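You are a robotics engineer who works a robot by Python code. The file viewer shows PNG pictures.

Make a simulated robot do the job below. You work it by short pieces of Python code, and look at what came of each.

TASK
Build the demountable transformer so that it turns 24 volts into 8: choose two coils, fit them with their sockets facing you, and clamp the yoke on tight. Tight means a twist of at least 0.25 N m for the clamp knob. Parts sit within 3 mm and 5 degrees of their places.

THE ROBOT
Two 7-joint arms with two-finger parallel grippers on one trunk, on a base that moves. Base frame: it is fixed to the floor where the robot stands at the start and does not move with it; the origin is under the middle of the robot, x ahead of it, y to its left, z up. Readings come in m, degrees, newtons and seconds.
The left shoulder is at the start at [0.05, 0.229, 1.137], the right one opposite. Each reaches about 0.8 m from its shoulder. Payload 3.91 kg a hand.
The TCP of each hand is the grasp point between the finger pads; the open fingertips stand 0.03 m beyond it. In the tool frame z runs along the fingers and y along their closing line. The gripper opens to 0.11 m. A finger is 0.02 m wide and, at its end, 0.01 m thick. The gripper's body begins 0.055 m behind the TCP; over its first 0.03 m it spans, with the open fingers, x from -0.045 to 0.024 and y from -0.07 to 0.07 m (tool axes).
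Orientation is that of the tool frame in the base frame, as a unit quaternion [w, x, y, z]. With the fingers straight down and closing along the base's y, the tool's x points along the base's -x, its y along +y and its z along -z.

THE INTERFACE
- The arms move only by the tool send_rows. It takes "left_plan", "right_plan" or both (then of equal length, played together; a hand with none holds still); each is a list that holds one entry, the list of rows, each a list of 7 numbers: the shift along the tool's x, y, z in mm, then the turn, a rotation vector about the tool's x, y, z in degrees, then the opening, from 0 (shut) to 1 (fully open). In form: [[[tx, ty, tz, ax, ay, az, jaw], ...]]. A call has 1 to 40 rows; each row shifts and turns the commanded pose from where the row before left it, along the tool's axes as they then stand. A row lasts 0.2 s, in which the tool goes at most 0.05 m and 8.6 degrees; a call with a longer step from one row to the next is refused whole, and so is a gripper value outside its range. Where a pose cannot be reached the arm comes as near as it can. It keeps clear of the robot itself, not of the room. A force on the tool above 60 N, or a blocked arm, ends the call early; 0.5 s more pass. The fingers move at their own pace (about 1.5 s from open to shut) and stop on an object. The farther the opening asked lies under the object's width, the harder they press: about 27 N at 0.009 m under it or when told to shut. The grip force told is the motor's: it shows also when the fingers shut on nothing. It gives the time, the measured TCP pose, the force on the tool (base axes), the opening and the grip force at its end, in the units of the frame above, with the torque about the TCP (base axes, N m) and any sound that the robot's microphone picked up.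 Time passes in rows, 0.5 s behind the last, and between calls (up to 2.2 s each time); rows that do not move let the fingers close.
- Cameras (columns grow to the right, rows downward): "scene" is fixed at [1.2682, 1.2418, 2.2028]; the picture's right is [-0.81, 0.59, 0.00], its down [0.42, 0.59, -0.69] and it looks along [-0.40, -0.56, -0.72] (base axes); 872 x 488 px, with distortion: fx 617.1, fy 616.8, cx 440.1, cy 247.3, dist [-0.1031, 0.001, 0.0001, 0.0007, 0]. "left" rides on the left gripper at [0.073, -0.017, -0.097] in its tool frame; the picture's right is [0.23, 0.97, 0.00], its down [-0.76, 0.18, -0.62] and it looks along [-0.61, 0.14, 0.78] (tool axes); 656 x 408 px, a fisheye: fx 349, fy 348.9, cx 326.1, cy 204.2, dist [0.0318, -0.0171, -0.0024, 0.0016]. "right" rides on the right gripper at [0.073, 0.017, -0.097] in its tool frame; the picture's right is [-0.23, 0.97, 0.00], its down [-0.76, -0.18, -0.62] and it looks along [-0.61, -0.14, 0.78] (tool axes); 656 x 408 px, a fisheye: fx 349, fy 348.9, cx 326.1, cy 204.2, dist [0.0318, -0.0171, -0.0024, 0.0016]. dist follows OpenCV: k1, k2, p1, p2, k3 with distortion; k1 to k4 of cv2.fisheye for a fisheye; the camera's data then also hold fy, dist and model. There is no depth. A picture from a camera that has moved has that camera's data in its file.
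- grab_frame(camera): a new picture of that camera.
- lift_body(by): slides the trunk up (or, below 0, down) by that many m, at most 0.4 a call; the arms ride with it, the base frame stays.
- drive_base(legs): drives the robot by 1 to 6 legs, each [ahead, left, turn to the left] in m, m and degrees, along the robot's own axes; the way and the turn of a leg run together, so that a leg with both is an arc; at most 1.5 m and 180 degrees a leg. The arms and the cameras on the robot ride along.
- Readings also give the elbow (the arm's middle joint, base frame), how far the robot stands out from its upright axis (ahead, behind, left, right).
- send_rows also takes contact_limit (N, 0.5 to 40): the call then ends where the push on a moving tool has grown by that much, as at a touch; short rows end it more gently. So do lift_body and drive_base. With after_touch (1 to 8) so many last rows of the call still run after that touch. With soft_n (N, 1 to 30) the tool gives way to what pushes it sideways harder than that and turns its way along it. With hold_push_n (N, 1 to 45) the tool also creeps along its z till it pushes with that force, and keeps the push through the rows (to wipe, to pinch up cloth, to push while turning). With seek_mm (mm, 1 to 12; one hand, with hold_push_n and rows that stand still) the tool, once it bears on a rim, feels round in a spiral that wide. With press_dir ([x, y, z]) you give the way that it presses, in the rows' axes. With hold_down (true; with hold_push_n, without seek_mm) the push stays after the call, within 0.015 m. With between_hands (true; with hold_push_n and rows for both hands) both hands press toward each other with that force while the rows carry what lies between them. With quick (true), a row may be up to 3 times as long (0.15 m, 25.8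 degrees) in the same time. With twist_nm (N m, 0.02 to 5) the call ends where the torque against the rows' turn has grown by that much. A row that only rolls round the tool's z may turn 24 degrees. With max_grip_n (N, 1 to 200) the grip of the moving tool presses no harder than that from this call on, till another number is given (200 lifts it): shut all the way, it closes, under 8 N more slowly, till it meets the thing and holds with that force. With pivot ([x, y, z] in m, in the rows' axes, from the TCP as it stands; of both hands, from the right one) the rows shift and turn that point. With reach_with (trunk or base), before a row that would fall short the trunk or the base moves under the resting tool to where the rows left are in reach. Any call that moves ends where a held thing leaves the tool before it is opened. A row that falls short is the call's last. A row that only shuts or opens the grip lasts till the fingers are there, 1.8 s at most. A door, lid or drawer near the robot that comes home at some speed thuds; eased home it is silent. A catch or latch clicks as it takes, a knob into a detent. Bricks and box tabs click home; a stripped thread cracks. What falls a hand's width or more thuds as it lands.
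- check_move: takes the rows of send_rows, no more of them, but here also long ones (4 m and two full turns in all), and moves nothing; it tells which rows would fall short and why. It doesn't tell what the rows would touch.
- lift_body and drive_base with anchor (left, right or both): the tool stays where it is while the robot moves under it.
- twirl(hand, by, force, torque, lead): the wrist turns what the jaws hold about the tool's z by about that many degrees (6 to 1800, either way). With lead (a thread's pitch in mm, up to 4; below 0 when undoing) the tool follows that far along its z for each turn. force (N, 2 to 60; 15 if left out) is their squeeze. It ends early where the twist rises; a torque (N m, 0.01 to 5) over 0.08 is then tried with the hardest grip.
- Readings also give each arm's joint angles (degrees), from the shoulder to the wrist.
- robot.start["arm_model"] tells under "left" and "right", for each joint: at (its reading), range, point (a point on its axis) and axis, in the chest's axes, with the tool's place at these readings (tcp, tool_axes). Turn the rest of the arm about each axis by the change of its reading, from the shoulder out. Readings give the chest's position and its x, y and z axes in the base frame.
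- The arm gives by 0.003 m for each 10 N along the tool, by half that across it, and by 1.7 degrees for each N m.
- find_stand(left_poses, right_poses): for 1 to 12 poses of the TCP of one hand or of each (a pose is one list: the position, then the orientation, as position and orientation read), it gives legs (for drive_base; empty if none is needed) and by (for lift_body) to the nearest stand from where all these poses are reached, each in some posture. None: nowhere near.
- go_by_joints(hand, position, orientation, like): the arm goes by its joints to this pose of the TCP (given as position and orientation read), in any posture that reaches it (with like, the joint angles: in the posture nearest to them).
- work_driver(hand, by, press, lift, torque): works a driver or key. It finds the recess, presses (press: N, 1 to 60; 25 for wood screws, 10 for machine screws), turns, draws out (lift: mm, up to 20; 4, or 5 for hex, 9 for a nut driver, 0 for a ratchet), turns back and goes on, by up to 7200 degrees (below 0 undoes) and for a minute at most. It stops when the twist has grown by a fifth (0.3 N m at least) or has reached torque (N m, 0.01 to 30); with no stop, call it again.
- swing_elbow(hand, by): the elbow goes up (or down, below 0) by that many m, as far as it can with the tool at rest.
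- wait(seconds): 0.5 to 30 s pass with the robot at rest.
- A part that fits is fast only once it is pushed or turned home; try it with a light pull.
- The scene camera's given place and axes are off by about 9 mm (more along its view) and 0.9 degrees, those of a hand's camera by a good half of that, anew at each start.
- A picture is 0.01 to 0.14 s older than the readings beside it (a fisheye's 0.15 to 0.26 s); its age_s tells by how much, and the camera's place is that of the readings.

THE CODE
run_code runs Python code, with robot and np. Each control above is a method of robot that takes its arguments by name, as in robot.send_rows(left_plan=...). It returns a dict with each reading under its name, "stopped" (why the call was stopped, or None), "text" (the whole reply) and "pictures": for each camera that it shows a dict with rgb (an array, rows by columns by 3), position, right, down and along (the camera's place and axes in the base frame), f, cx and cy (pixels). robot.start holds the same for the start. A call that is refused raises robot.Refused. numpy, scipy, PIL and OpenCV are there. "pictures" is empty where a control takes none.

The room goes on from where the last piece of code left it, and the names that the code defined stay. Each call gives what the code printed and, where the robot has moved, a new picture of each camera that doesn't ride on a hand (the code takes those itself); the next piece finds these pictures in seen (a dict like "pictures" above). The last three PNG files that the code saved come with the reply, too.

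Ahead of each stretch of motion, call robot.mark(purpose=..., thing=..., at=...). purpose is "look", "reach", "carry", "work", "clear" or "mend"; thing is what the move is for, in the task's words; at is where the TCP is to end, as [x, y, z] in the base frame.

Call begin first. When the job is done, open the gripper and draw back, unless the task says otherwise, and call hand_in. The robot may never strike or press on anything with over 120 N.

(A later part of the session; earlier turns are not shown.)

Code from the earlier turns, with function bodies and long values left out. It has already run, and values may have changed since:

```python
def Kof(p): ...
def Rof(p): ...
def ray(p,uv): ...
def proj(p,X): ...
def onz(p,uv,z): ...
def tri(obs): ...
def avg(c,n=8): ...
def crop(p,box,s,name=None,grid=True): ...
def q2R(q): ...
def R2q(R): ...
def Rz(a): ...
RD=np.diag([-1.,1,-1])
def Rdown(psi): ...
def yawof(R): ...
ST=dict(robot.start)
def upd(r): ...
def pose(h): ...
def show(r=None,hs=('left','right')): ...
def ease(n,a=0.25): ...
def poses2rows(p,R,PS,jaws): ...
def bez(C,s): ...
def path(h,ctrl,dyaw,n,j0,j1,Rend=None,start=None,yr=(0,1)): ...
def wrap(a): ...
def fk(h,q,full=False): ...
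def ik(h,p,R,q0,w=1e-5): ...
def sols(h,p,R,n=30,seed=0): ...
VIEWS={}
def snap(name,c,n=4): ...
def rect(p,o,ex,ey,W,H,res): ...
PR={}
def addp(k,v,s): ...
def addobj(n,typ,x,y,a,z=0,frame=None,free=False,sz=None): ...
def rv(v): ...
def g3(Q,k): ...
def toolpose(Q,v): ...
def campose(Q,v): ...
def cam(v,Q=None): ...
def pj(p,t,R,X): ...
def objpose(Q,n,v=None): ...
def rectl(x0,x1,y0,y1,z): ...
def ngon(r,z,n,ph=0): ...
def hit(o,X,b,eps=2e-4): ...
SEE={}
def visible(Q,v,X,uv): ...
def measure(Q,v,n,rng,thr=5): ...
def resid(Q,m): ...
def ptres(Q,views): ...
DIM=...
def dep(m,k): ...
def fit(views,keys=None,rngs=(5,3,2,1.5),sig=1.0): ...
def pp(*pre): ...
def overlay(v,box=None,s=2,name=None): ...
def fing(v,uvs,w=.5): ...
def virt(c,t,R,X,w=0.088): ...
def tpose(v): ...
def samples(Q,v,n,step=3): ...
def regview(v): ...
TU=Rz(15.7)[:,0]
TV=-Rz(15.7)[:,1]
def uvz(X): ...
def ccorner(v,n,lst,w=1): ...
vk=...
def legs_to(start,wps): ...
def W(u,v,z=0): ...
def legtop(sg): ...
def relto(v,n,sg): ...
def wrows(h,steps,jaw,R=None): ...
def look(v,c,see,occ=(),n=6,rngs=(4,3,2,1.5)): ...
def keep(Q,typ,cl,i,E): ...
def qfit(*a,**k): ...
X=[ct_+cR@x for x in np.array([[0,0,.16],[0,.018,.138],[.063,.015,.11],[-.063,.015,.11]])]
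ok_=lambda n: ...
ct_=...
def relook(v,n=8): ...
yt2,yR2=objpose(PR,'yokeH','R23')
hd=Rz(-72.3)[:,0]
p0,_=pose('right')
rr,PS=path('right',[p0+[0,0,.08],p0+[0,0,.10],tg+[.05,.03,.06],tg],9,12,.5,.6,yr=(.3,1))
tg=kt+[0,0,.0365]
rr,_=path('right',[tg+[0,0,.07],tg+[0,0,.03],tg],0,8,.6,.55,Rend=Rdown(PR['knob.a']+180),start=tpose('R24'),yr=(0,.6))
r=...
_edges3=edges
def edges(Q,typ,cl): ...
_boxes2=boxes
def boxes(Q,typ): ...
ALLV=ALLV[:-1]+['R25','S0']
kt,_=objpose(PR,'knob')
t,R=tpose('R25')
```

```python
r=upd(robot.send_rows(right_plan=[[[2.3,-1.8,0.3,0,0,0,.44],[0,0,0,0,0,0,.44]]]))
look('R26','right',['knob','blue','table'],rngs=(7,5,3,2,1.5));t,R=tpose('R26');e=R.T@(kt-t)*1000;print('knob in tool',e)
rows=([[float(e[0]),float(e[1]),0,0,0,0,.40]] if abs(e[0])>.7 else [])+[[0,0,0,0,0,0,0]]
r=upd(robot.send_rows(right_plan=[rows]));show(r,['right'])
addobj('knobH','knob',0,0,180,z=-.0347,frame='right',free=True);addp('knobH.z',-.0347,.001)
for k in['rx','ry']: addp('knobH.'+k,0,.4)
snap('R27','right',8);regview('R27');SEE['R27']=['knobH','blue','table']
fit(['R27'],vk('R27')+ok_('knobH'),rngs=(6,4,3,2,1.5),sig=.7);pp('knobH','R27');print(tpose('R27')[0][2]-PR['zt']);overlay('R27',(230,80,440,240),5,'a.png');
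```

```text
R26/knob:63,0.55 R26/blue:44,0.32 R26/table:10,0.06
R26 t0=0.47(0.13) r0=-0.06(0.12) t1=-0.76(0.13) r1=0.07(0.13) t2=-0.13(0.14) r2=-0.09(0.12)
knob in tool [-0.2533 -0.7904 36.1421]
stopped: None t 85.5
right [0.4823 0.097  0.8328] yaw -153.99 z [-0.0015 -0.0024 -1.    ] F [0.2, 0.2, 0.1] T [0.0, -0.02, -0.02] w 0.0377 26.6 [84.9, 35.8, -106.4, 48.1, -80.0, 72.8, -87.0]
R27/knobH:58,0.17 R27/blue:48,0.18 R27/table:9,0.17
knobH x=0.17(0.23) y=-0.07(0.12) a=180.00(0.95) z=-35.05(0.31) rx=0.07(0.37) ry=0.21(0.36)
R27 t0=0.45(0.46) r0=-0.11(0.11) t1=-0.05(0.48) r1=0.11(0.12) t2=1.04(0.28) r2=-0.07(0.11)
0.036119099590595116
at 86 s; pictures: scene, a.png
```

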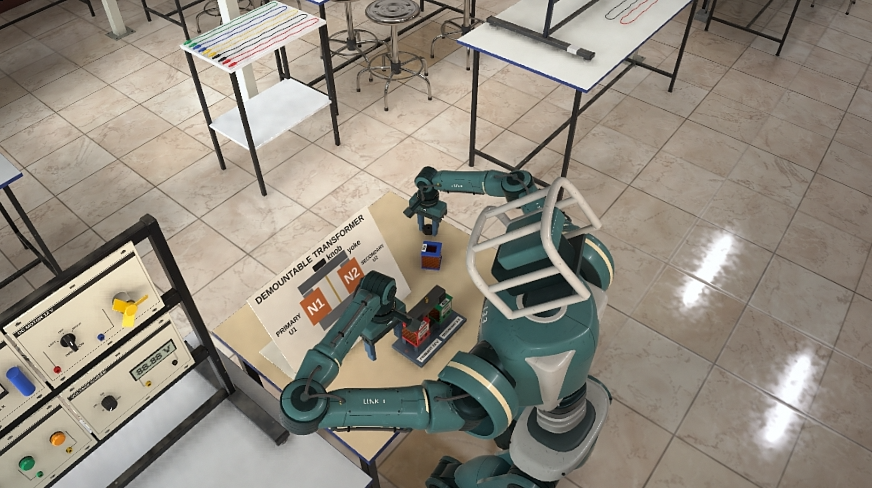

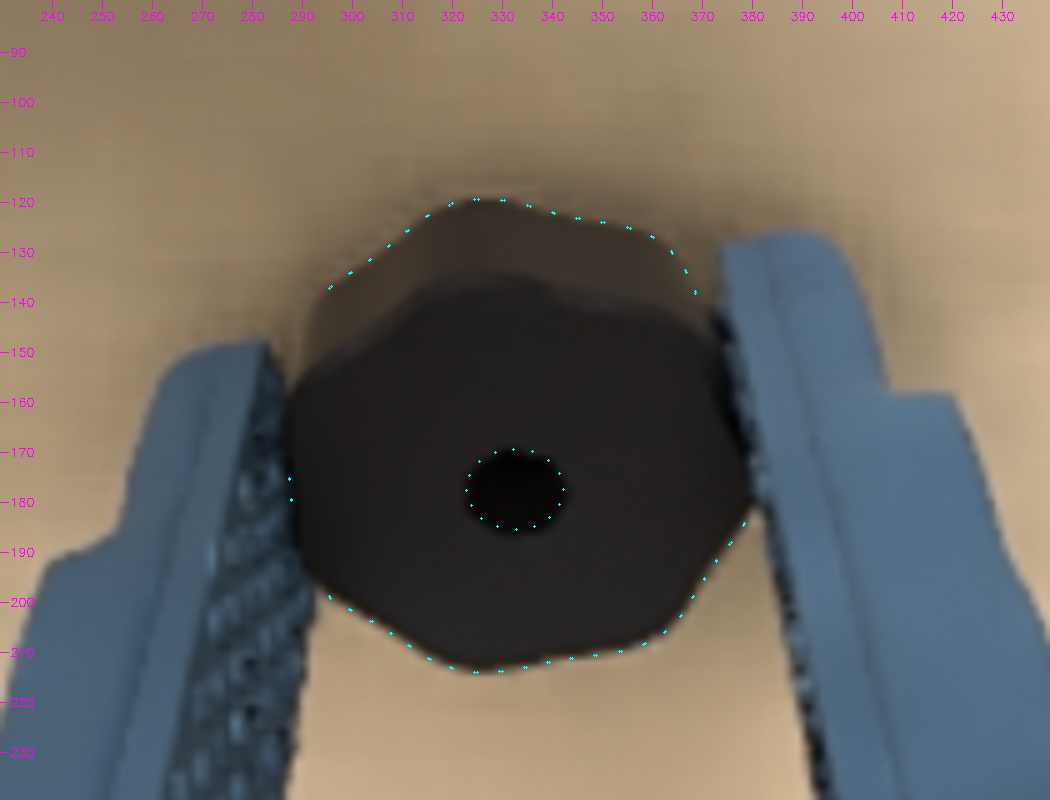

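```python
relook('R27');addp('knobH.z',-.0355,.0005);qfit(['R27'],vk('R27')+ok_('knobH'),rngs=(3,2,1.5),sig=.7);pp('knobH')
ct_,cR=objpose(PR,'core');p0,R0_=tpose('R27');tg=ct_+[0,0,PR['sz']+.0353+.008]
rr,PS=path('right',[p0+[0,0,.14],p0+[0.0,0.08,.20],tg+[0,0,.045],tg+[0,0,.03],tg],124,22,0,0,start=(p0,R0_),yr=(.05,.97))
print(np.linalg.norm(np.array(rr)[:,3:6],axis=1).max());print(np.array([np.r_[uvz(p),yawof(R)] for p,R in PS]))
lp,lR=pose('left');lt=lp+.03*TU-.04*TV
print(virt('left',lt,lR,X,.075))
lr,_=path('left',[lt],0,22,.68,.68)
print(robot.check_move(right_plan=[rr+[[0,0,12,0,0,0,0]]+[[0,0,0,0,0,20,0]]*15])['text'])
print(robot.check_move(left_plan=[lr+[[0]*6+[.68]]*16],right_plan=[rr+[[0,0,12,0,0,0,0]]+[[0,0,0,0,0,20,0]]*15])['text'])
chp=np.array(ST['chest position']);chR=np.array(ST['chest axes']).T
print(ik('right',chR.T@(tg-chp),chR.T@PS[-1][1],np.array([105,20,-105,100,-75,80,-130.])))
crop(VIEWS['L18'],(330,90,430,210),9,'a.png');
```

```text
R27 change 6.05131242029332
knobH x=0.29(0.21) y=-0.09(0.12) a=179.94(0.95) z=-35.23(0.28) rx=0.06(0.37) ry=0.18(0.36)
7.486729781527292
[[   0.072     0.3727    0.8378 -154.0554]
 [   0.0722    0.3723    0.8495 -154.0554]
 [   0.0729    0.3706    0.8679 -151.7469]
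 [   0.0753    0.3663    0.891  -145.47  ]
 [   0.0811    0.3581    0.916  -138.3109]
 [   0.0912    0.3459    0.9393 -130.8368]
 [   0.1052    0.3311    0.9588 -123.3501]
 [   0.122     0.3148    0.9746 -115.8633]
 [   0.1407    0.2979    0.9872 -108.3766]
 [   0.1607    0.2808    0.9974 -100.8899]
 [   0.1817    0.2638    1.0055  -93.4031]
 [   0.2033    0.2469    1.0121  -85.9164]
 [   0.2255    0.2301    1.0172  -78.4297]
 [   0.248     0.2136    1.0212  -70.943 ]
 [   0.2709    0.1973    1.024   -63.4563]
 [   0.2941    0.1812    1.0255  -55.9695]
 [   0.3174    0.1654    1.0258  -48.4955]
 [   0.3399    0.1506    1.0241  -41.3364]
 [   0.3595    0.138     1.0199  -35.0595]
 [   0.3731    0.1295    1.0113  -30.1734]
 [   0.3764    0.1275    1.0006  -30.0554]
 [   0.3765    0.1275    0.9966  -30.0554]]
(array([[ 14., 192.],
       [ 23., 156.],
       [102., 147.],
       [ -2., 138.]]), array([ True,  True,  True, False]), array([0.3076, 0.3114, 0.2923, 0.3739]))
every row is in reach
every row is in reach
(array([ 109.1651,   24.7052, -100.7021,  114.2849,  -75.0148,   80.8117,
       -135.6221]), np.float64(2.7136868922296923e-07))
at 86 s; pictures: scene, a.png
```

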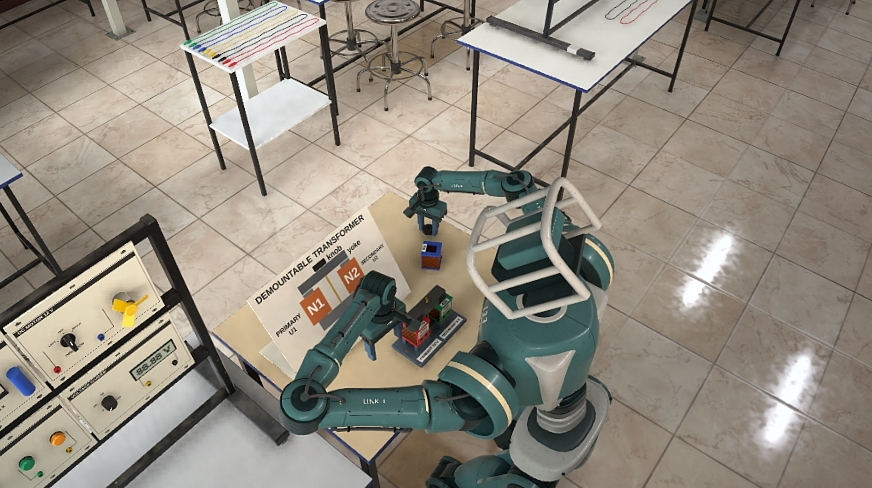

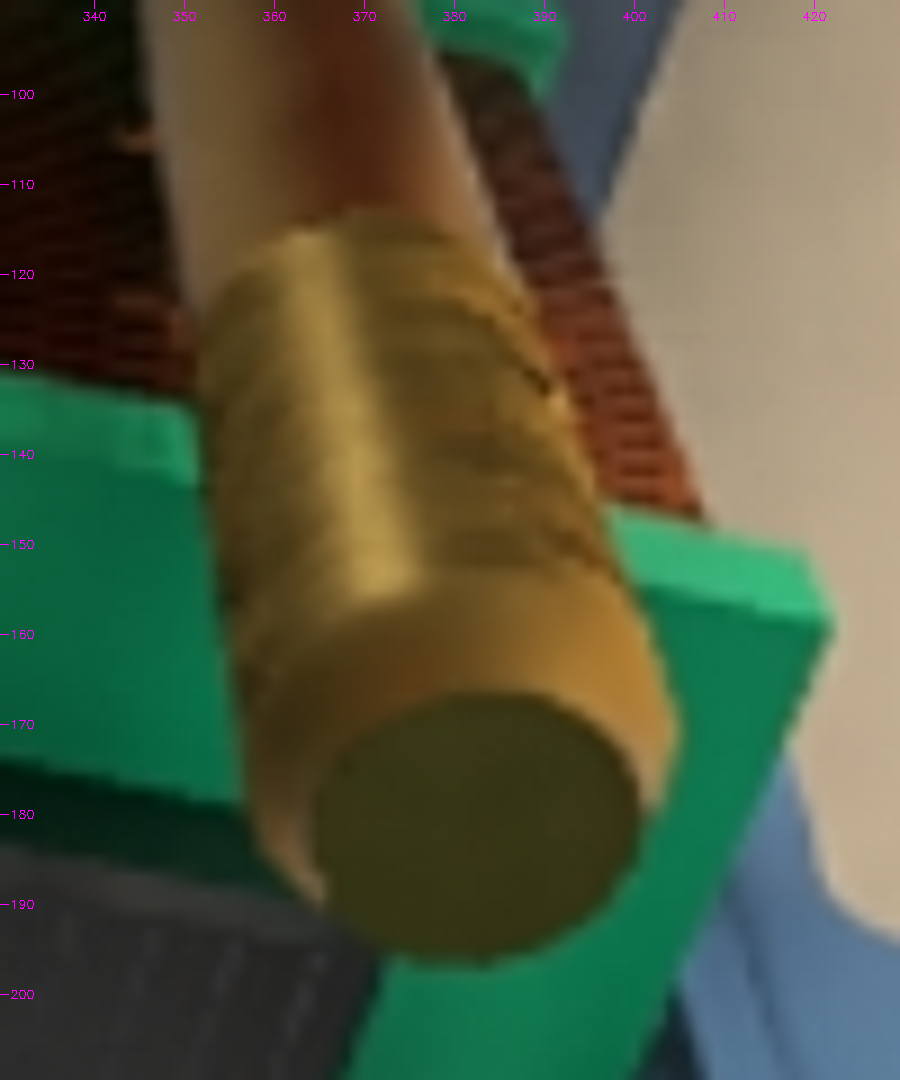

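```python
t7,R7_=tpose('L7')
rad=max(np.linalg.norm((onz(cam('R7'),[(53,243),(27,246),(35,241)],t7[2]+dz)-t7)[:,:2],axis=1).max() for dz in(.09,.11));print('camera sweep',rad)
cs=np.array([lp+lR@[x,-.07,-.07] for x in np.linspace(-.045,.024,8)]);gap=np.linalg.norm((cs-ct_)[:,:2],axis=1).min()-rad;print('gap',gap)
robot.mark(purpose='carry',thing='clamp knob onto the stud',at=list(ct_+[0,0,PR['sz']+.033]))
r=upd(robot.send_rows(right_plan=[rr]) if gap>.02 else robot.send_rows(left_plan=[lr],right_plan=[rr]));show(r)
```

```text
camera sweep 0.15213758320094503
gap -0.029006252205784303
stopped: None t 90.5
left [0.9062 0.5477 1.0184] yaw -78.39 z [-0.0025 -0.0031 -1.    ] F [-0.5, 0.1, -0.8] T [-0.01, 0.0, 0.0] w 0.0746 0.1 [108.0, 56.4, -91.8, 137.5, 106.4, -91.3, 75.2]
right [0.7117 0.4139 0.9989] yaw -30.13 z [ 0.004   0.0072 -1.    ] F [0.0, 0.1, -0.9] T [0.03, 0.0, -0.02] w 0.0379 26.3 [104.5, 25.4, -95.6, 113.6, -77.4, 85.2, -135.1]
at 90 s; pictures: scene
```

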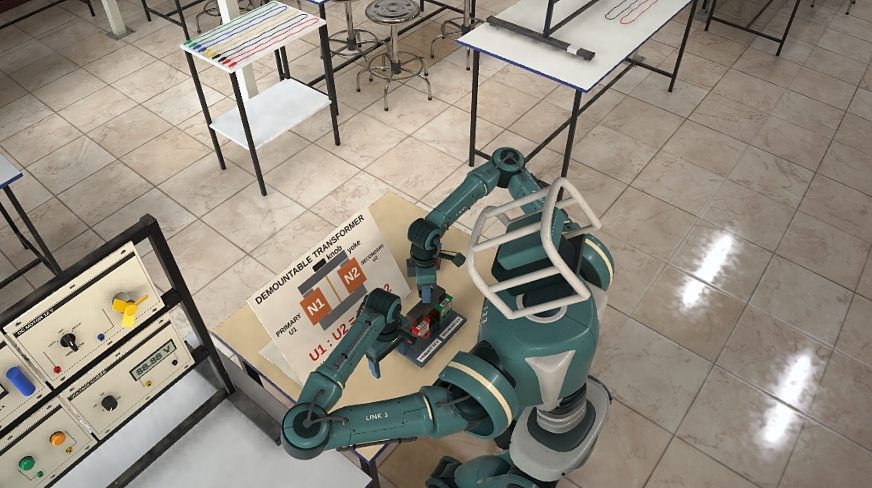

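```python
def both(i,held=True,rngs=(5,4,3,2,1.5)):
    a,b=f'R{i}',f'L{i}';S=(['knobH'] if held else [])+['core','redP','greenP','yokeP']
    for v,c in[(a,'right'),(b,'left')]: snap(v,c,8);regview(v);SEE[v]=list(S)
    VIEWS[b]['mate']=a;fit([a,b],vk(a,b),rngs=rngs,sig=.7);pp(a,b)
both(28);d=relto('R28','knobH',0);print('above stud',d[2]-(PR['sz']-PR['lz'])*1000,'tool z',tpose('R28')[1][:,2])
overlay('R28',None,2,'a.png');overlay('L28',(0,80,160,240),6,'b.png');
```

```text
R28/knobH:51,0.28 R28/core:121,0.07 R28/redP:46,0.47 R28/greenP:44,0.07 R28/yokeP:48,0.35 L28/knobH:12,0.21 L28/core:173,0.13 L28/redP:74,0.16 L28/greenP:26,0.12 L28/yokeP:53,0.15
R28 t0=-1.56(0.15) r0=-0.10(0.07) t1=0.11(0.19) r1=-0.15(0.06) t2=-0.26(0.21) r2=-0.21(0.07)
L28 t0=-0.74(0.25) r0=0.06(0.08) t1=0.07(0.37) r1=-0.05(0.05) t2=0.66(0.27) r2=-0.15(0.06)
R28 knobH bottom rel leg top (mm) [ 0.65 -1.68 54.9 ] yaw 133.91 lean [-0.36 -0.37]
above stud 10.151212063371979 tool z [ 0.0066  0.0054 -1.    ]
at 90 s; pictures: a.png, b.png
```

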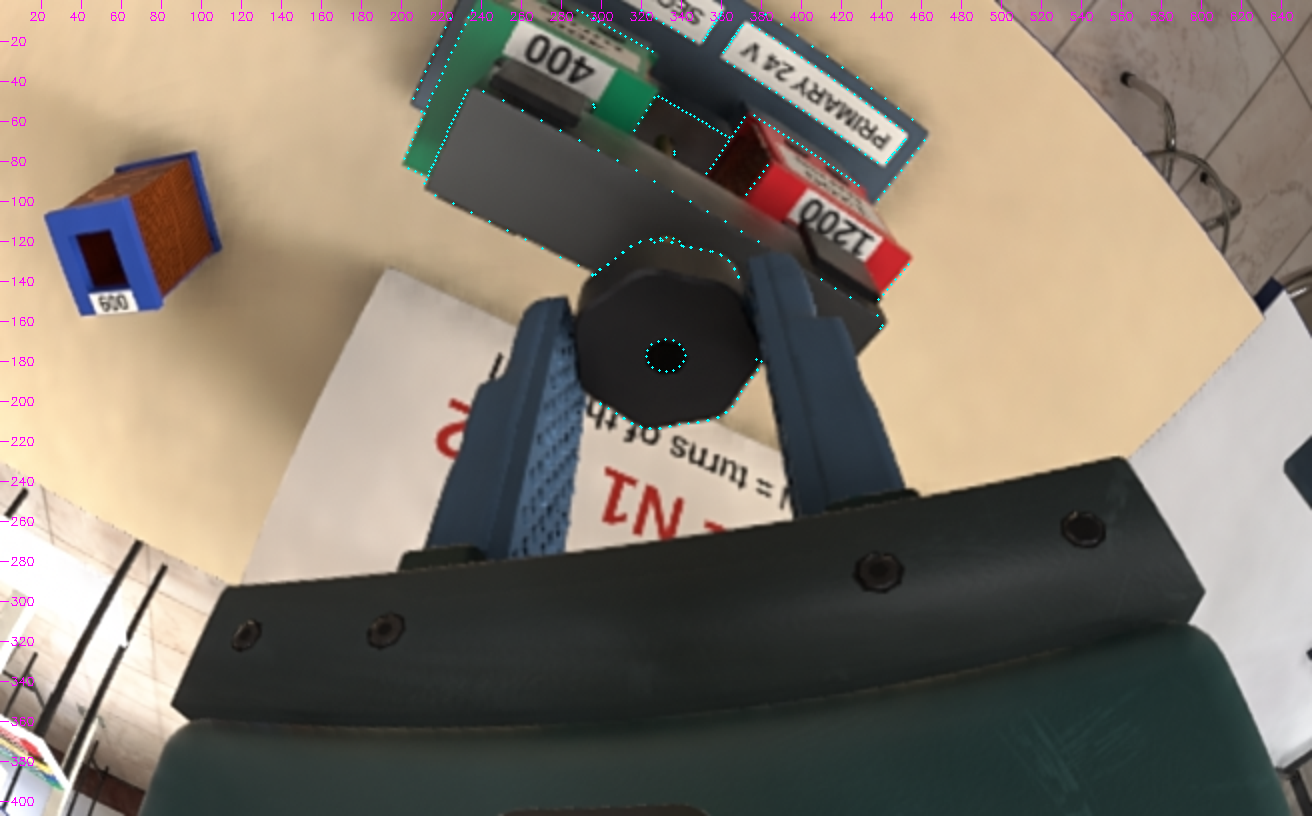

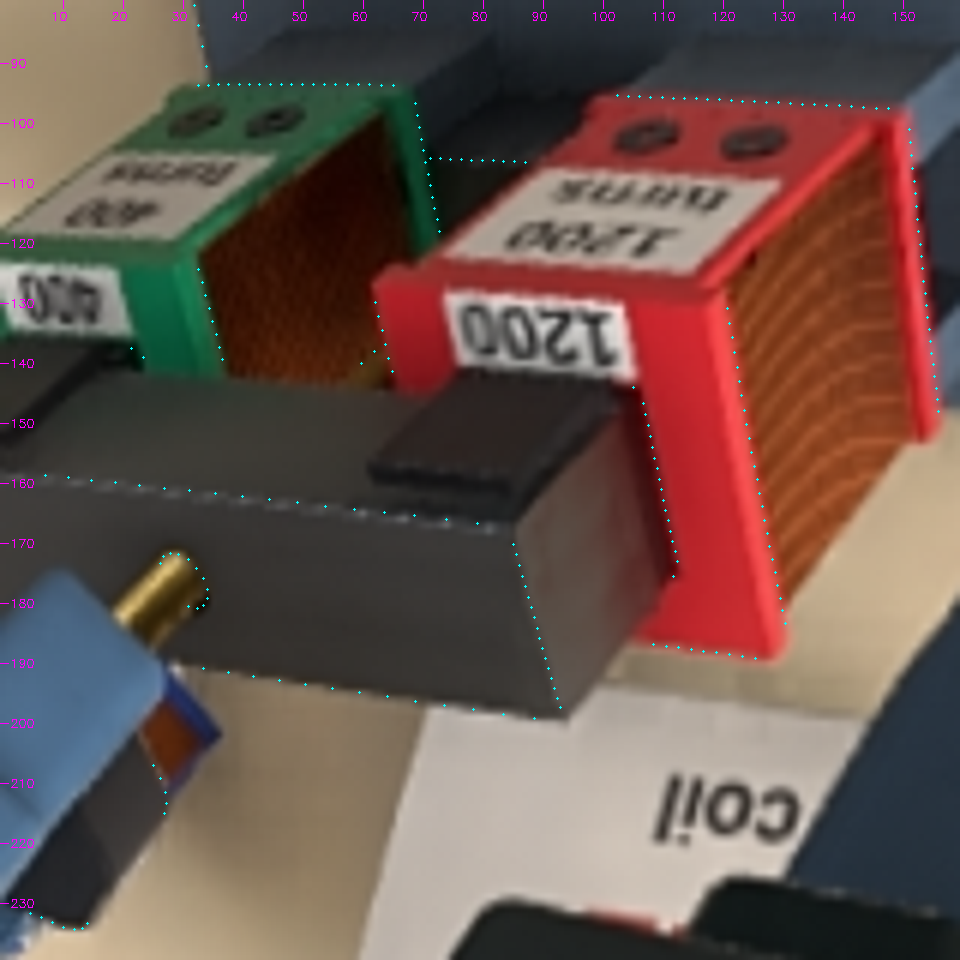

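```python
c7=cam('R7');nrm=np.cross(R7_@[.075,-.017,0],[0,0,1])
for uv in[(53,243),(27,246),(35,241),(54,221)]:
    dd=ray(c7,uv)[0];Xp=c7['position']+dd*((t7-c7['position'])@nrm)/(dd@nrm);print(R7_.T@(Xp-t7))
def knobrows(v,above,n=3):
    t,R=tpose(v);R2=Rdown(yawof(R));kb=RD@np.array([PR['knobH.x'],PR['knobH.y'],PR['knobH.z']]);tg=objpose(PR,'core')[0]+[0,0,PR['sz']+above]-R2@kb
    return path('right',[tg],0,n,0,0,Rend=R2,start=(t,R))[0]
rr=knobrows('R28',.003);print(np.array(rr))
r=upd(robot.send_rows(right_plan=[rr],contact_limit=4));show(r,['right'])
both(29);d=relto('R29','knobH',0);print('above stud',d[2]-(PR['sz']-PR['lz'])*1000,'tool z',tpose('R29')[1][:,2])
```

```text
[ 0.1026 -0.0235 -0.1044]
[ 0.0789 -0.0181 -0.134 ]
[ 0.083  -0.0191 -0.1229]
[ 0.0869 -0.0199 -0.0895]
[[0.4664 0.2734 2.1198 0.1364 0.0504 0.0002 0.    ]
 [0.6383 0.3826 2.9128 0.1875 0.0693 0.0003 0.    ]
 [0.4619 0.2854 2.1192 0.1364 0.0504 0.0002 0.    ]]
stopped: None t 91.4
right [0.7093 0.4159 0.9907] yaw -30.27 z [-0.0025 -0.0014 -1.    ] F [-0.1, -0.5, -0.8] T [0.04, 0.03, -0.09] w 0.0379 27.0 [103.9, 25.3, -96.3, 114.5, -78.5, 84.7, -134.3]
R29/knobH:52,0.28 R29/core:124,0.09 R29/redP:47,0.50 R29/greenP:45,0.11 R29/yokeP:41,0.34 L29/knobH:14,0.72 L29/core:173,0.14 L29/redP:74,0.14 L29/greenP:25,0.11 L29/yokeP:47,0.21
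R29 t0=-0.70(0.14) r0=0.03(0.07) t1=-0.24(0.20) r1=-0.25(0.06) t2=1.44(0.21) r2=-0.06(0.07)
L29 t0=-0.69(0.25) r0=0.06(0.08) t1=0.03(0.38) r1=-0.05(0.05) t2=0.59(0.27) r2=-0.15(0.06)
R29 knobH bottom rel leg top (mm) [-0.61  0.16 48.41] yaw 133.91 lean [-0.01 -0.09]
above stud 3.652611828196079 tool z [ 0.0019 -0.0009 -1.    ]
at 91 s; pictures: scene
```

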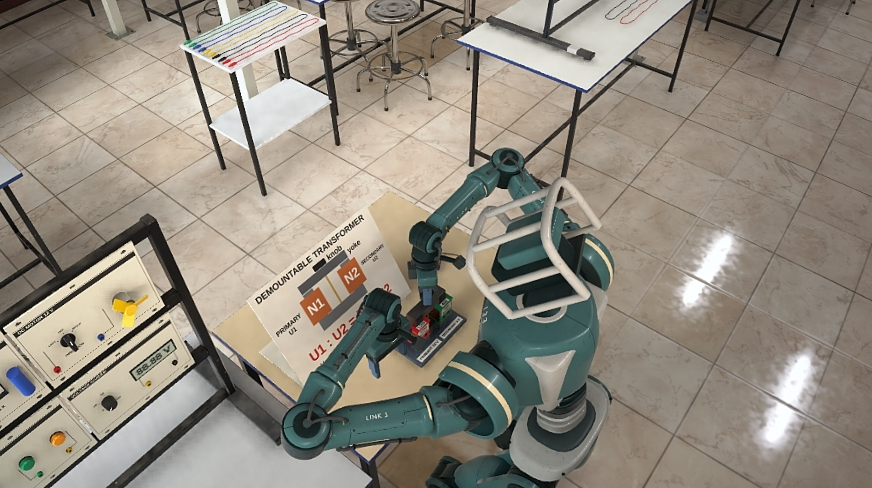

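```python
both(29);d=relto('R29','knobH',0)
steps=[(-d[0]*.9,-d[1]*.9,-1)]+[(0,0,-1)]*19
r=upd(robot.send_rows(right_plan=[wrows('right',steps,0,tpose('R29')[1])],contact_limit=4));show(r,['right']);print(r['text'][-250:])
both(30);d=relto('R30','knobH',0);print('above stud',d[2]-(PR['sz']-PR['lz'])*1000,'tool z',tpose('R30')[1][:,2])
overlay('R30',(190,0,490,260),4,'a.png');overlay('L30',(0,120,120,240),8,'b.png');
```

```text
R29/knobH:52,0.27 R29/core:124,0.08 R29/redP:47,0.52 R29/greenP:45,0.11 R29/yokeP:41,0.34 L29/knobH:14,0.71 L29/core:173,0.14 L29/redP:74,0.14 L29/greenP:25,0.10 L29/yokeP:47,0.20
R29 t0=-0.72(0.14) r0=0.03(0.07) t1=-0.24(0.20) r1=-0.25(0.06) t2=1.44(0.21) r2=-0.06(0.07)
L29 t0=-0.69(0.25) r0=0.06(0.08) t1=0.01(0.38) r1=-0.05(0.05) t2=0.56(0.27) r2=-0.15(0.06)
R29 knobH bottom rel leg top (mm) [-0.62  0.16 48.41] yaw 133.91 lean [-0.01 -0.09]
stopped: stopped in row 15 (right hand): the force on the tool changed by as much as was asked; the commanded pose now lies on the row's line, as far along as the tool got t 94.8
right [0.7087 0.4146 0.9781] yaw -30.27 z [-0.0025 -0.0014 -1.    ] F [0.5, -2.5, 0.7] T [-0.06, 0.0, 0.01] w 0.0379 26.6 [102.7, 25.2, -97.2, 114.9, -80.4, 83.7, -133.7]
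st axes: [[0.3023, -0.9532, -0.0005], [0.9532, 0.3023, 0.0001], [0.0001, -0.0005, 1.0]]
stopped in row 15 (right hand): the force on the tool changed by as much as was asked; the commanded pose now lies on the row's line, as far along as the tool got
R30/knobH:57,0.28 R30/core:131,0.12 R30/redP:46,0.41 R30/greenP:47,0.07 R30/yokeP:43,0.53 L30/knobH:14,0.25 L30/core:174,0.14 L30/redP:74,0.14 L30/greenP:26,0.13 L30/yokeP:35,0.17
R30 t0=0.05(0.12) r0=0.02(0.07) t1=1.12(0.19) r1=-0.30(0.06) t2=0.03(0.18) r2=-0.12(0.07)
L30 t0=-0.90(0.25) r0=-0.05(0.09) t1=0.28(0.39) r1=-0.06(0.05) t2=0.75(0.27) r2=-0.14(0.06)
R30 knobH bottom rel leg top (mm) [-0.42  0.16 34.4 ] yaw 133.85 lean [-0.05 -0.07]
above stud -10.353591855208137 tool z [ 0.0028 -0.0011 -1.    ]
at 95 s; pictures: scene, a.png, b.png
```

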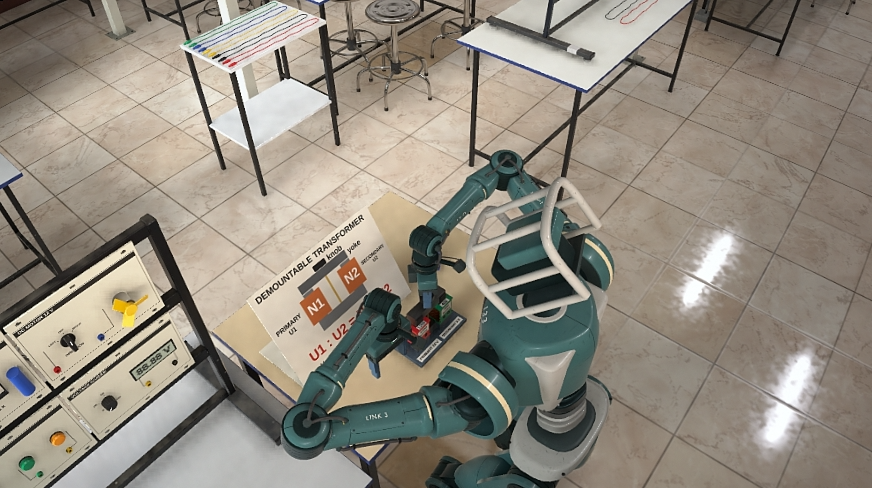

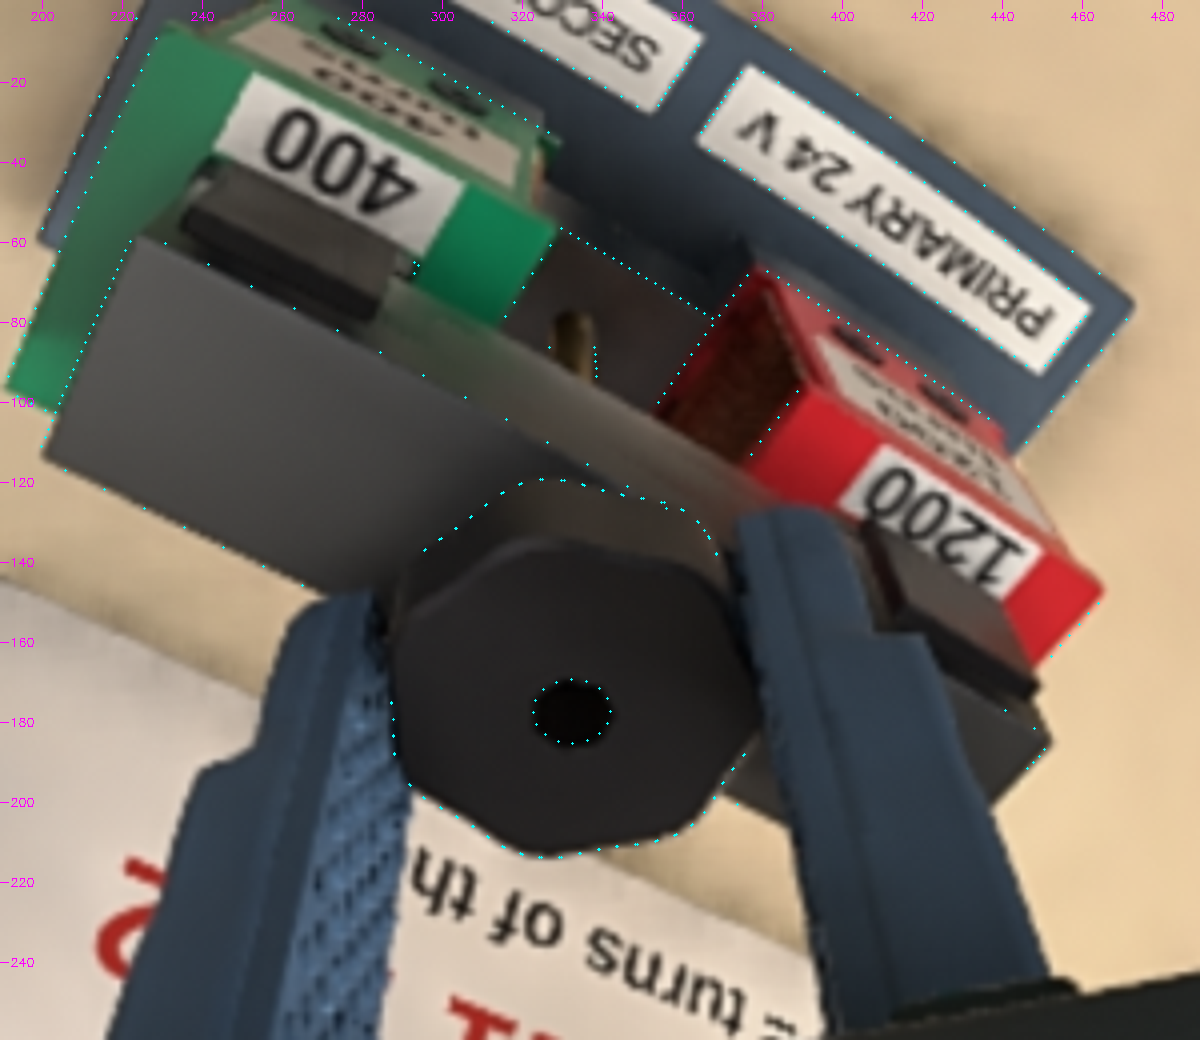

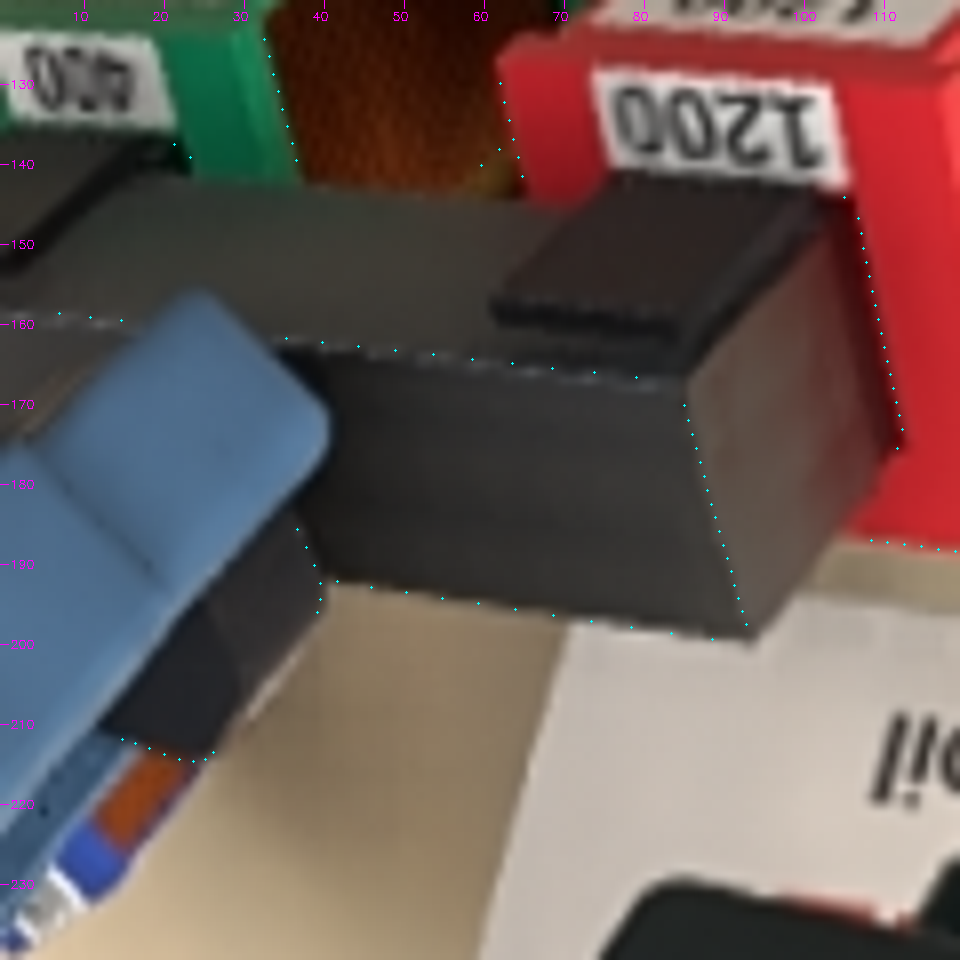

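```python
robot.mark(purpose='work',thing='clamp knob',at=list(ct_+[0,0,PR['lz']+.0287+.0352]))
r=upd(robot.send_rows(right_plan=[[[0,0,0,0,0,a,0] for a in [8,14]+[20]*12+[12,6]]],hold_push_n=4,twist_nm=.3));print(r['text']);show(r,['right'])
both(31);d=relto('R31','knobH',0)
overlay('R31',(190,0,490,260),4,'a.png');overlay('L31',(0,120,120,240),8,'b.png');
```

```text
time: 98.4
left_position: [0.9061, 0.5473, 1.0183]
left_orientation: [-0.001, 0.632, 0.775, -0.001]
left_contact_force: [-0.1, -0.4, -0.2]
left_ft_torque: [-0.01, -0.03, -0.02]
left_gripper_width: 0.0746
left_grasp_force: 0.0
left_joint angles: [108.0, 56.4, -91.8, 137.5, 106.4, -91.3, 75.2]
left_elbow: [1.1674, 0.6988, 1.1943]
right_position: [0.7085, 0.4156, 0.9778]
right_orientation: [-0.002, -0.424, 0.905, -0.002]
right_contact_force: [-0.2, -7.5, 5.4]
right_ft_torque: [0.16, 0.09, 0.06]
right_gripper_width: 0.0379
right_grasp_force: 26.9
right_joint angles: [114.5, 22.4, -109.8, 114.8, -73.0, 72.4, 143.1]
right_elbow: [0.4256, 0.3701, 1.2522]
right joints allow a turn about the tool's z of: [60.0, -320.0]
trunk travel left (down, up): [-0.358, 0.145]
robot x, y, heading: [0.6404, 0.7784, -72.4]
stands out: [0.422, 0.295, 0.535, 0.393]
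chest position: [0.6435, 0.7733, 1.1381]
chest axes: [[0.3023, -0.9532, -0.0004], [0.9532, 0.3023, 0.0002], [-0.0001, -0.0005, 1.0]]
stopped: None t 98.4
right [0.7085 0.4156 0.9778] yaw 50.21 z [-0.0019 -0.0053 -1.    ] F [-0.2, -7.5, 5.4] T [0.16, 0.09, 0.06] w 0.0379 26.9 [114.5, 22.4, -109.8, 114.8, -73.0, 72.4, 143.1]
R31/knobH:53,0.22 R31/core:36,0.64 R31/redP:20,0.47 R31/greenP:49,0.42 R31/yokeP:40,0.41 L31/knobH:43,0.25 L31/core:172,0.14 L31/redP:74,0.16 L31/greenP:26,0.03 L31/yokeP:42,0.17
R31 t0=0.47(0.13) r0=-0.03(0.08) t1=-1.43(0.15) r1=0.03(0.12) t2=-1.14(0.15) r2=0.18(0.10)
L31 t0=-0.59(0.25) r0=0.00(0.08) t1=-0.11(0.37) r1=-0.06(0.05) t2=0.61(0.27) r2=-0.12(0.06)
R31 knobH bottom rel leg top (mm) [-0.7  -1.14 32.92] yaw -145.37 lean [0.41 0.35]
at 98 s; pictures: scene, a.png, b.png
```

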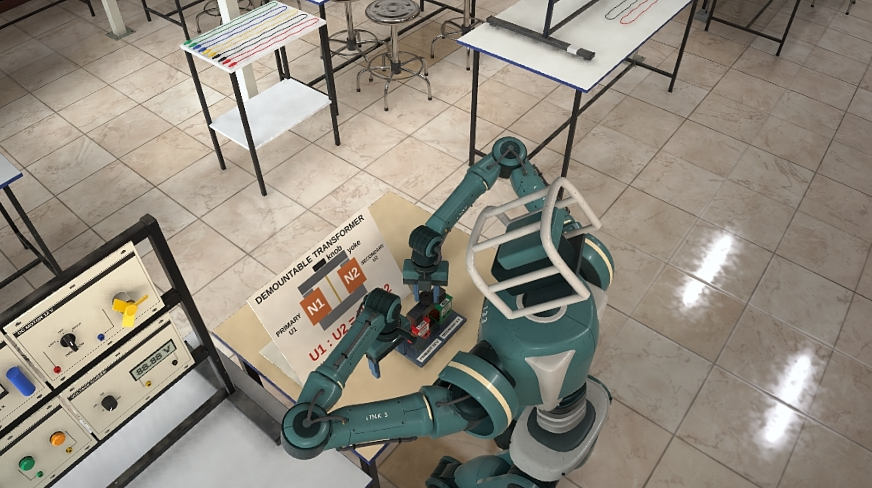

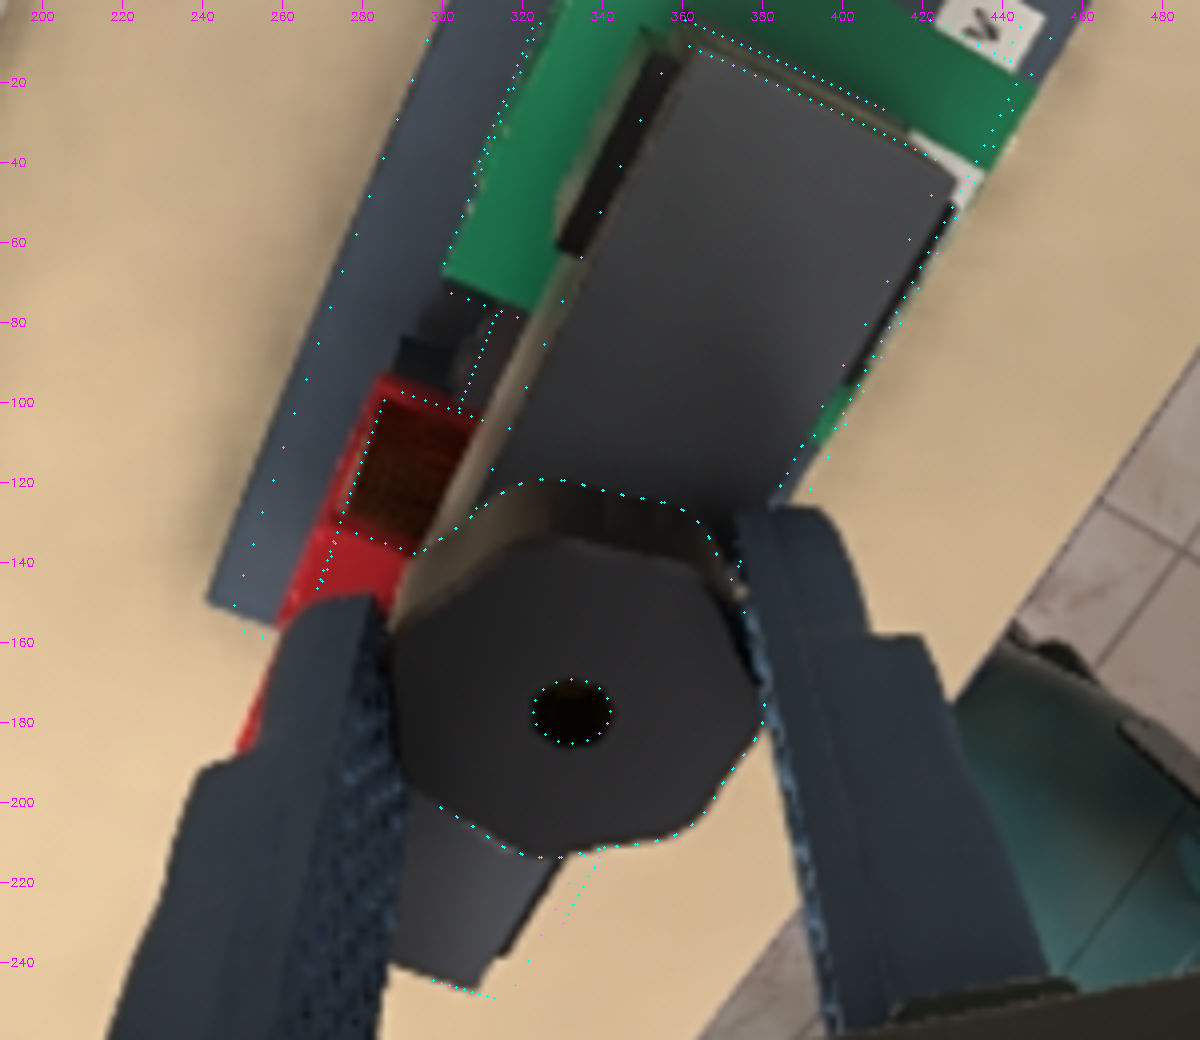

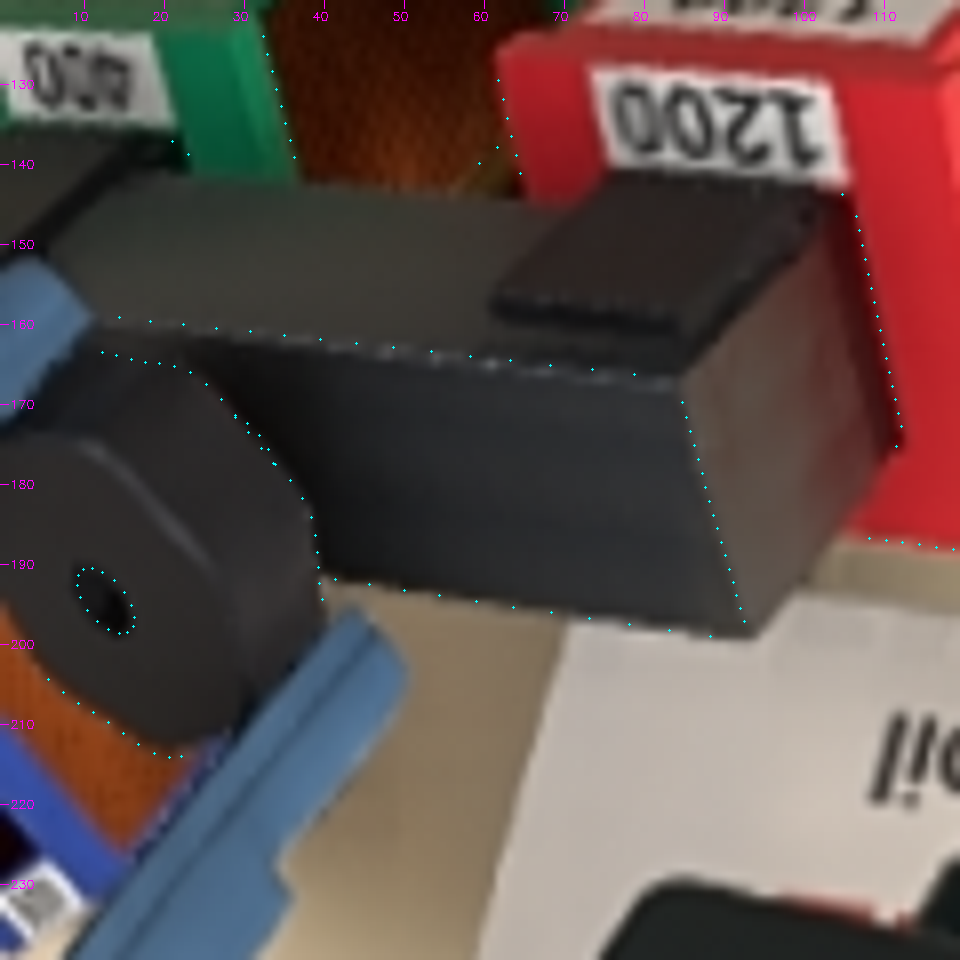

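```python
both(31);d=relto('R31','knobH',0);relto('R30','knobH',0)
overlay('R31',(190,0,490,260),4,'a.png');overlay('L31',(0,120,120,240),8,'b.png');
```

```text
R31/knobH:53,0.22 R31/core:36,0.65 R31/redP:23,0.56 R31/greenP:49,0.46 R31/yokeP:41,0.42 L31/knobH:43,0.27 L31/core:172,0.14 L31/redP:74,0.16 L31/greenP:26,0.04 L31/yokeP:42,0.17
R31 t0=0.48(0.13) r0=-0.04(0.08) t1=-1.42(0.15) r1=0.01(0.12) t2=-1.14(0.15) r2=0.19(0.10)
L31 t0=-0.60(0.25) r0=0.01(0.08) t1=-0.12(0.37) r1=-0.06(0.05) t2=0.60(0.27) r2=-0.12(0.06)
R31 knobH bottom rel leg top (mm) [-0.67 -1.14 32.93] yaw -145.37 lean [0.4  0.35]
R30 knobH bottom rel leg top (mm) [-0.42  0.16 34.4 ] yaw 133.85 lean [-0.05 -0.07]
at 98 s; pictures: a.png, b.png
```

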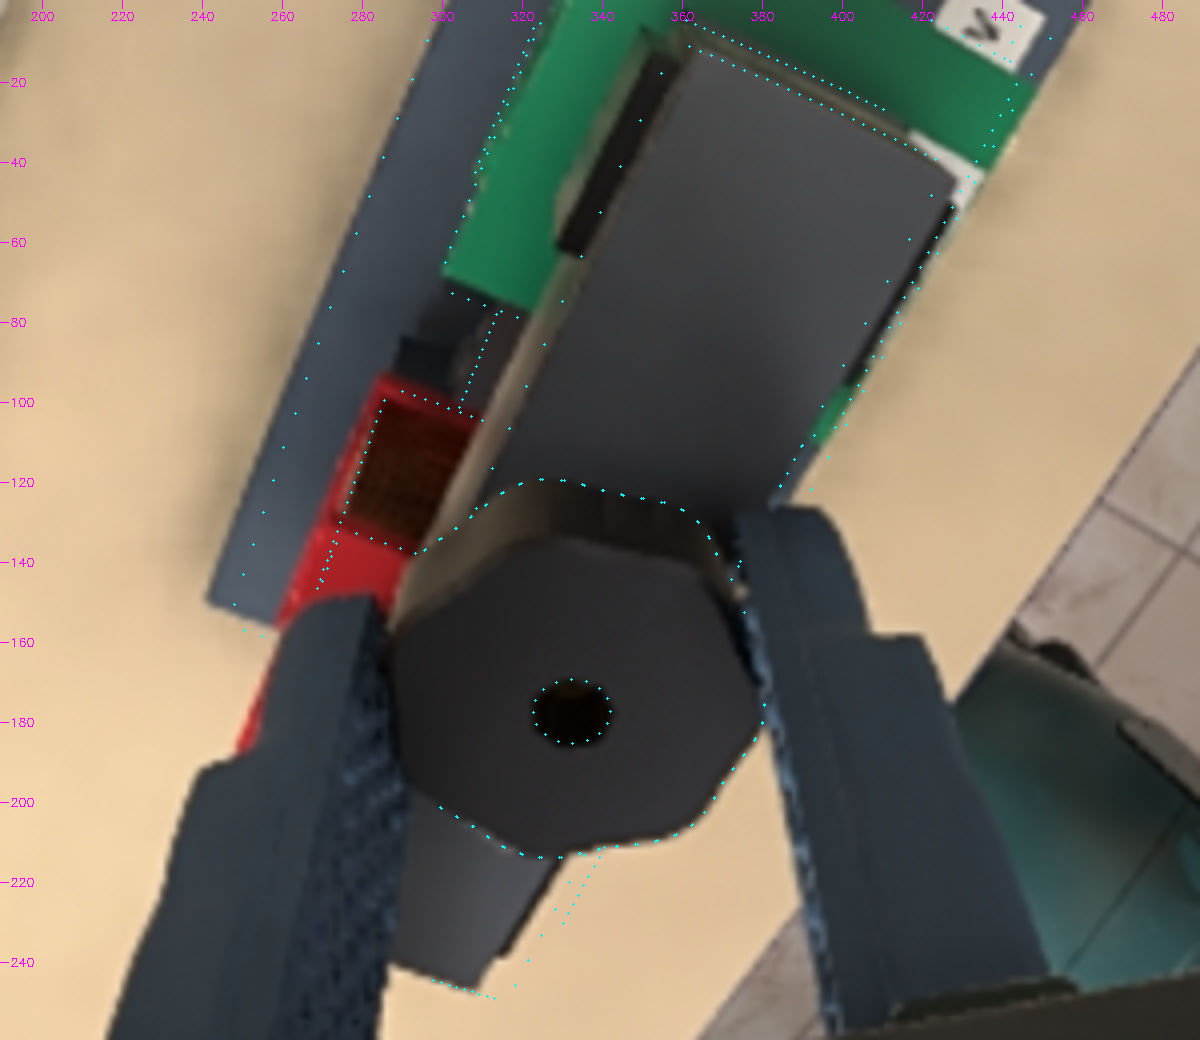

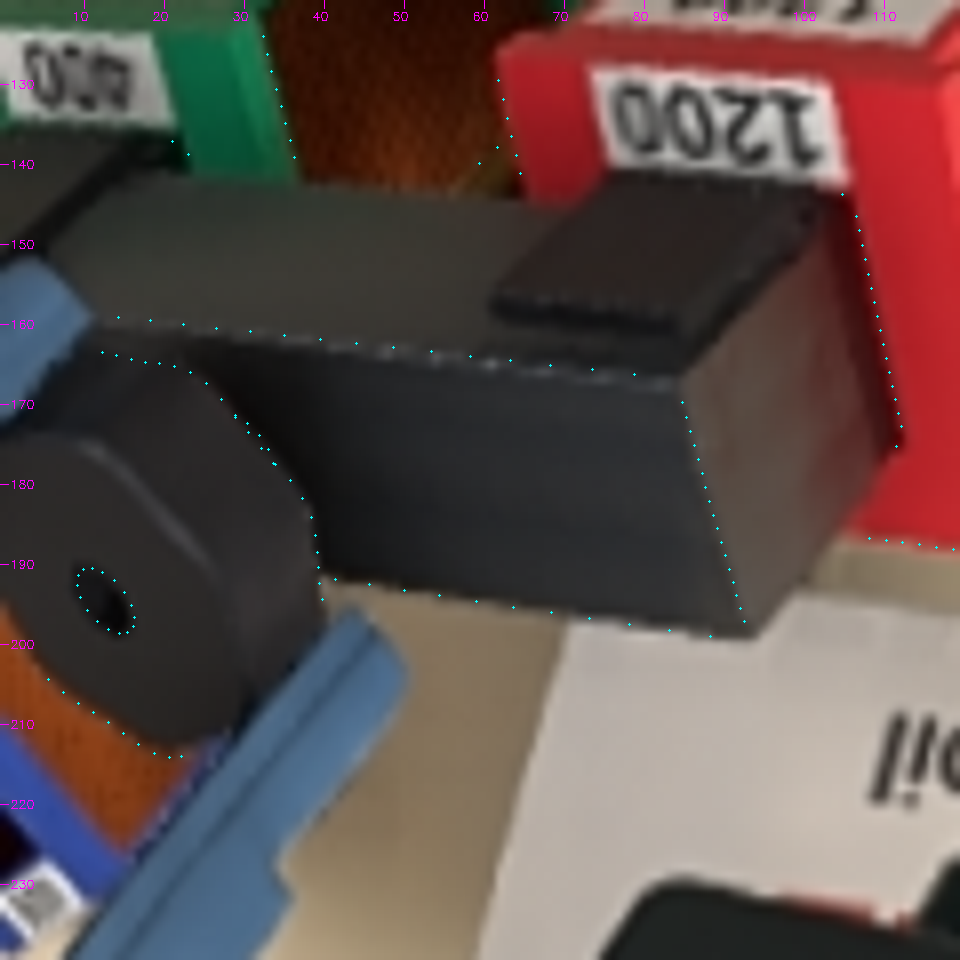

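```python
addp('R31.r2',1.5,2);addp('R31.r0',0,.3);addp('R31.r1',0,.3)
fit(['R31','L31'],vk('R31','L31'),rngs=(8,6,4,3,2,1.5),sig=.7);pp('R31');d=relto('R31','knobH',0)
overlay('R31',(190,0,490,260),4,'a.png');overlay('L31',(0,120,120,240),8,'b.png');
```

```text
R31/knobH:53,0.26 R31/core:64,0.25 R31/redP:33,0.18 R31/greenP:61,0.29 R31/yokeP:46,0.35 L31/knobH:46,0.23 L31/core:173,0.14 L31/redP:74,0.15 L31/greenP:26,0.05 L31/yokeP:41,0.23
R31 t0=0.01(0.13) r0=0.12(0.06) t1=-0.32(0.12) r1=-0.17(0.10) t2=-0.72(0.14) r2=3.44(0.08)
R31 knobH bottom rel leg top (mm) [-0.69  0.12 33.35] yaw -142.11 lean [0.16 0.27]
at 98 s; pictures: a.png, b.png
```

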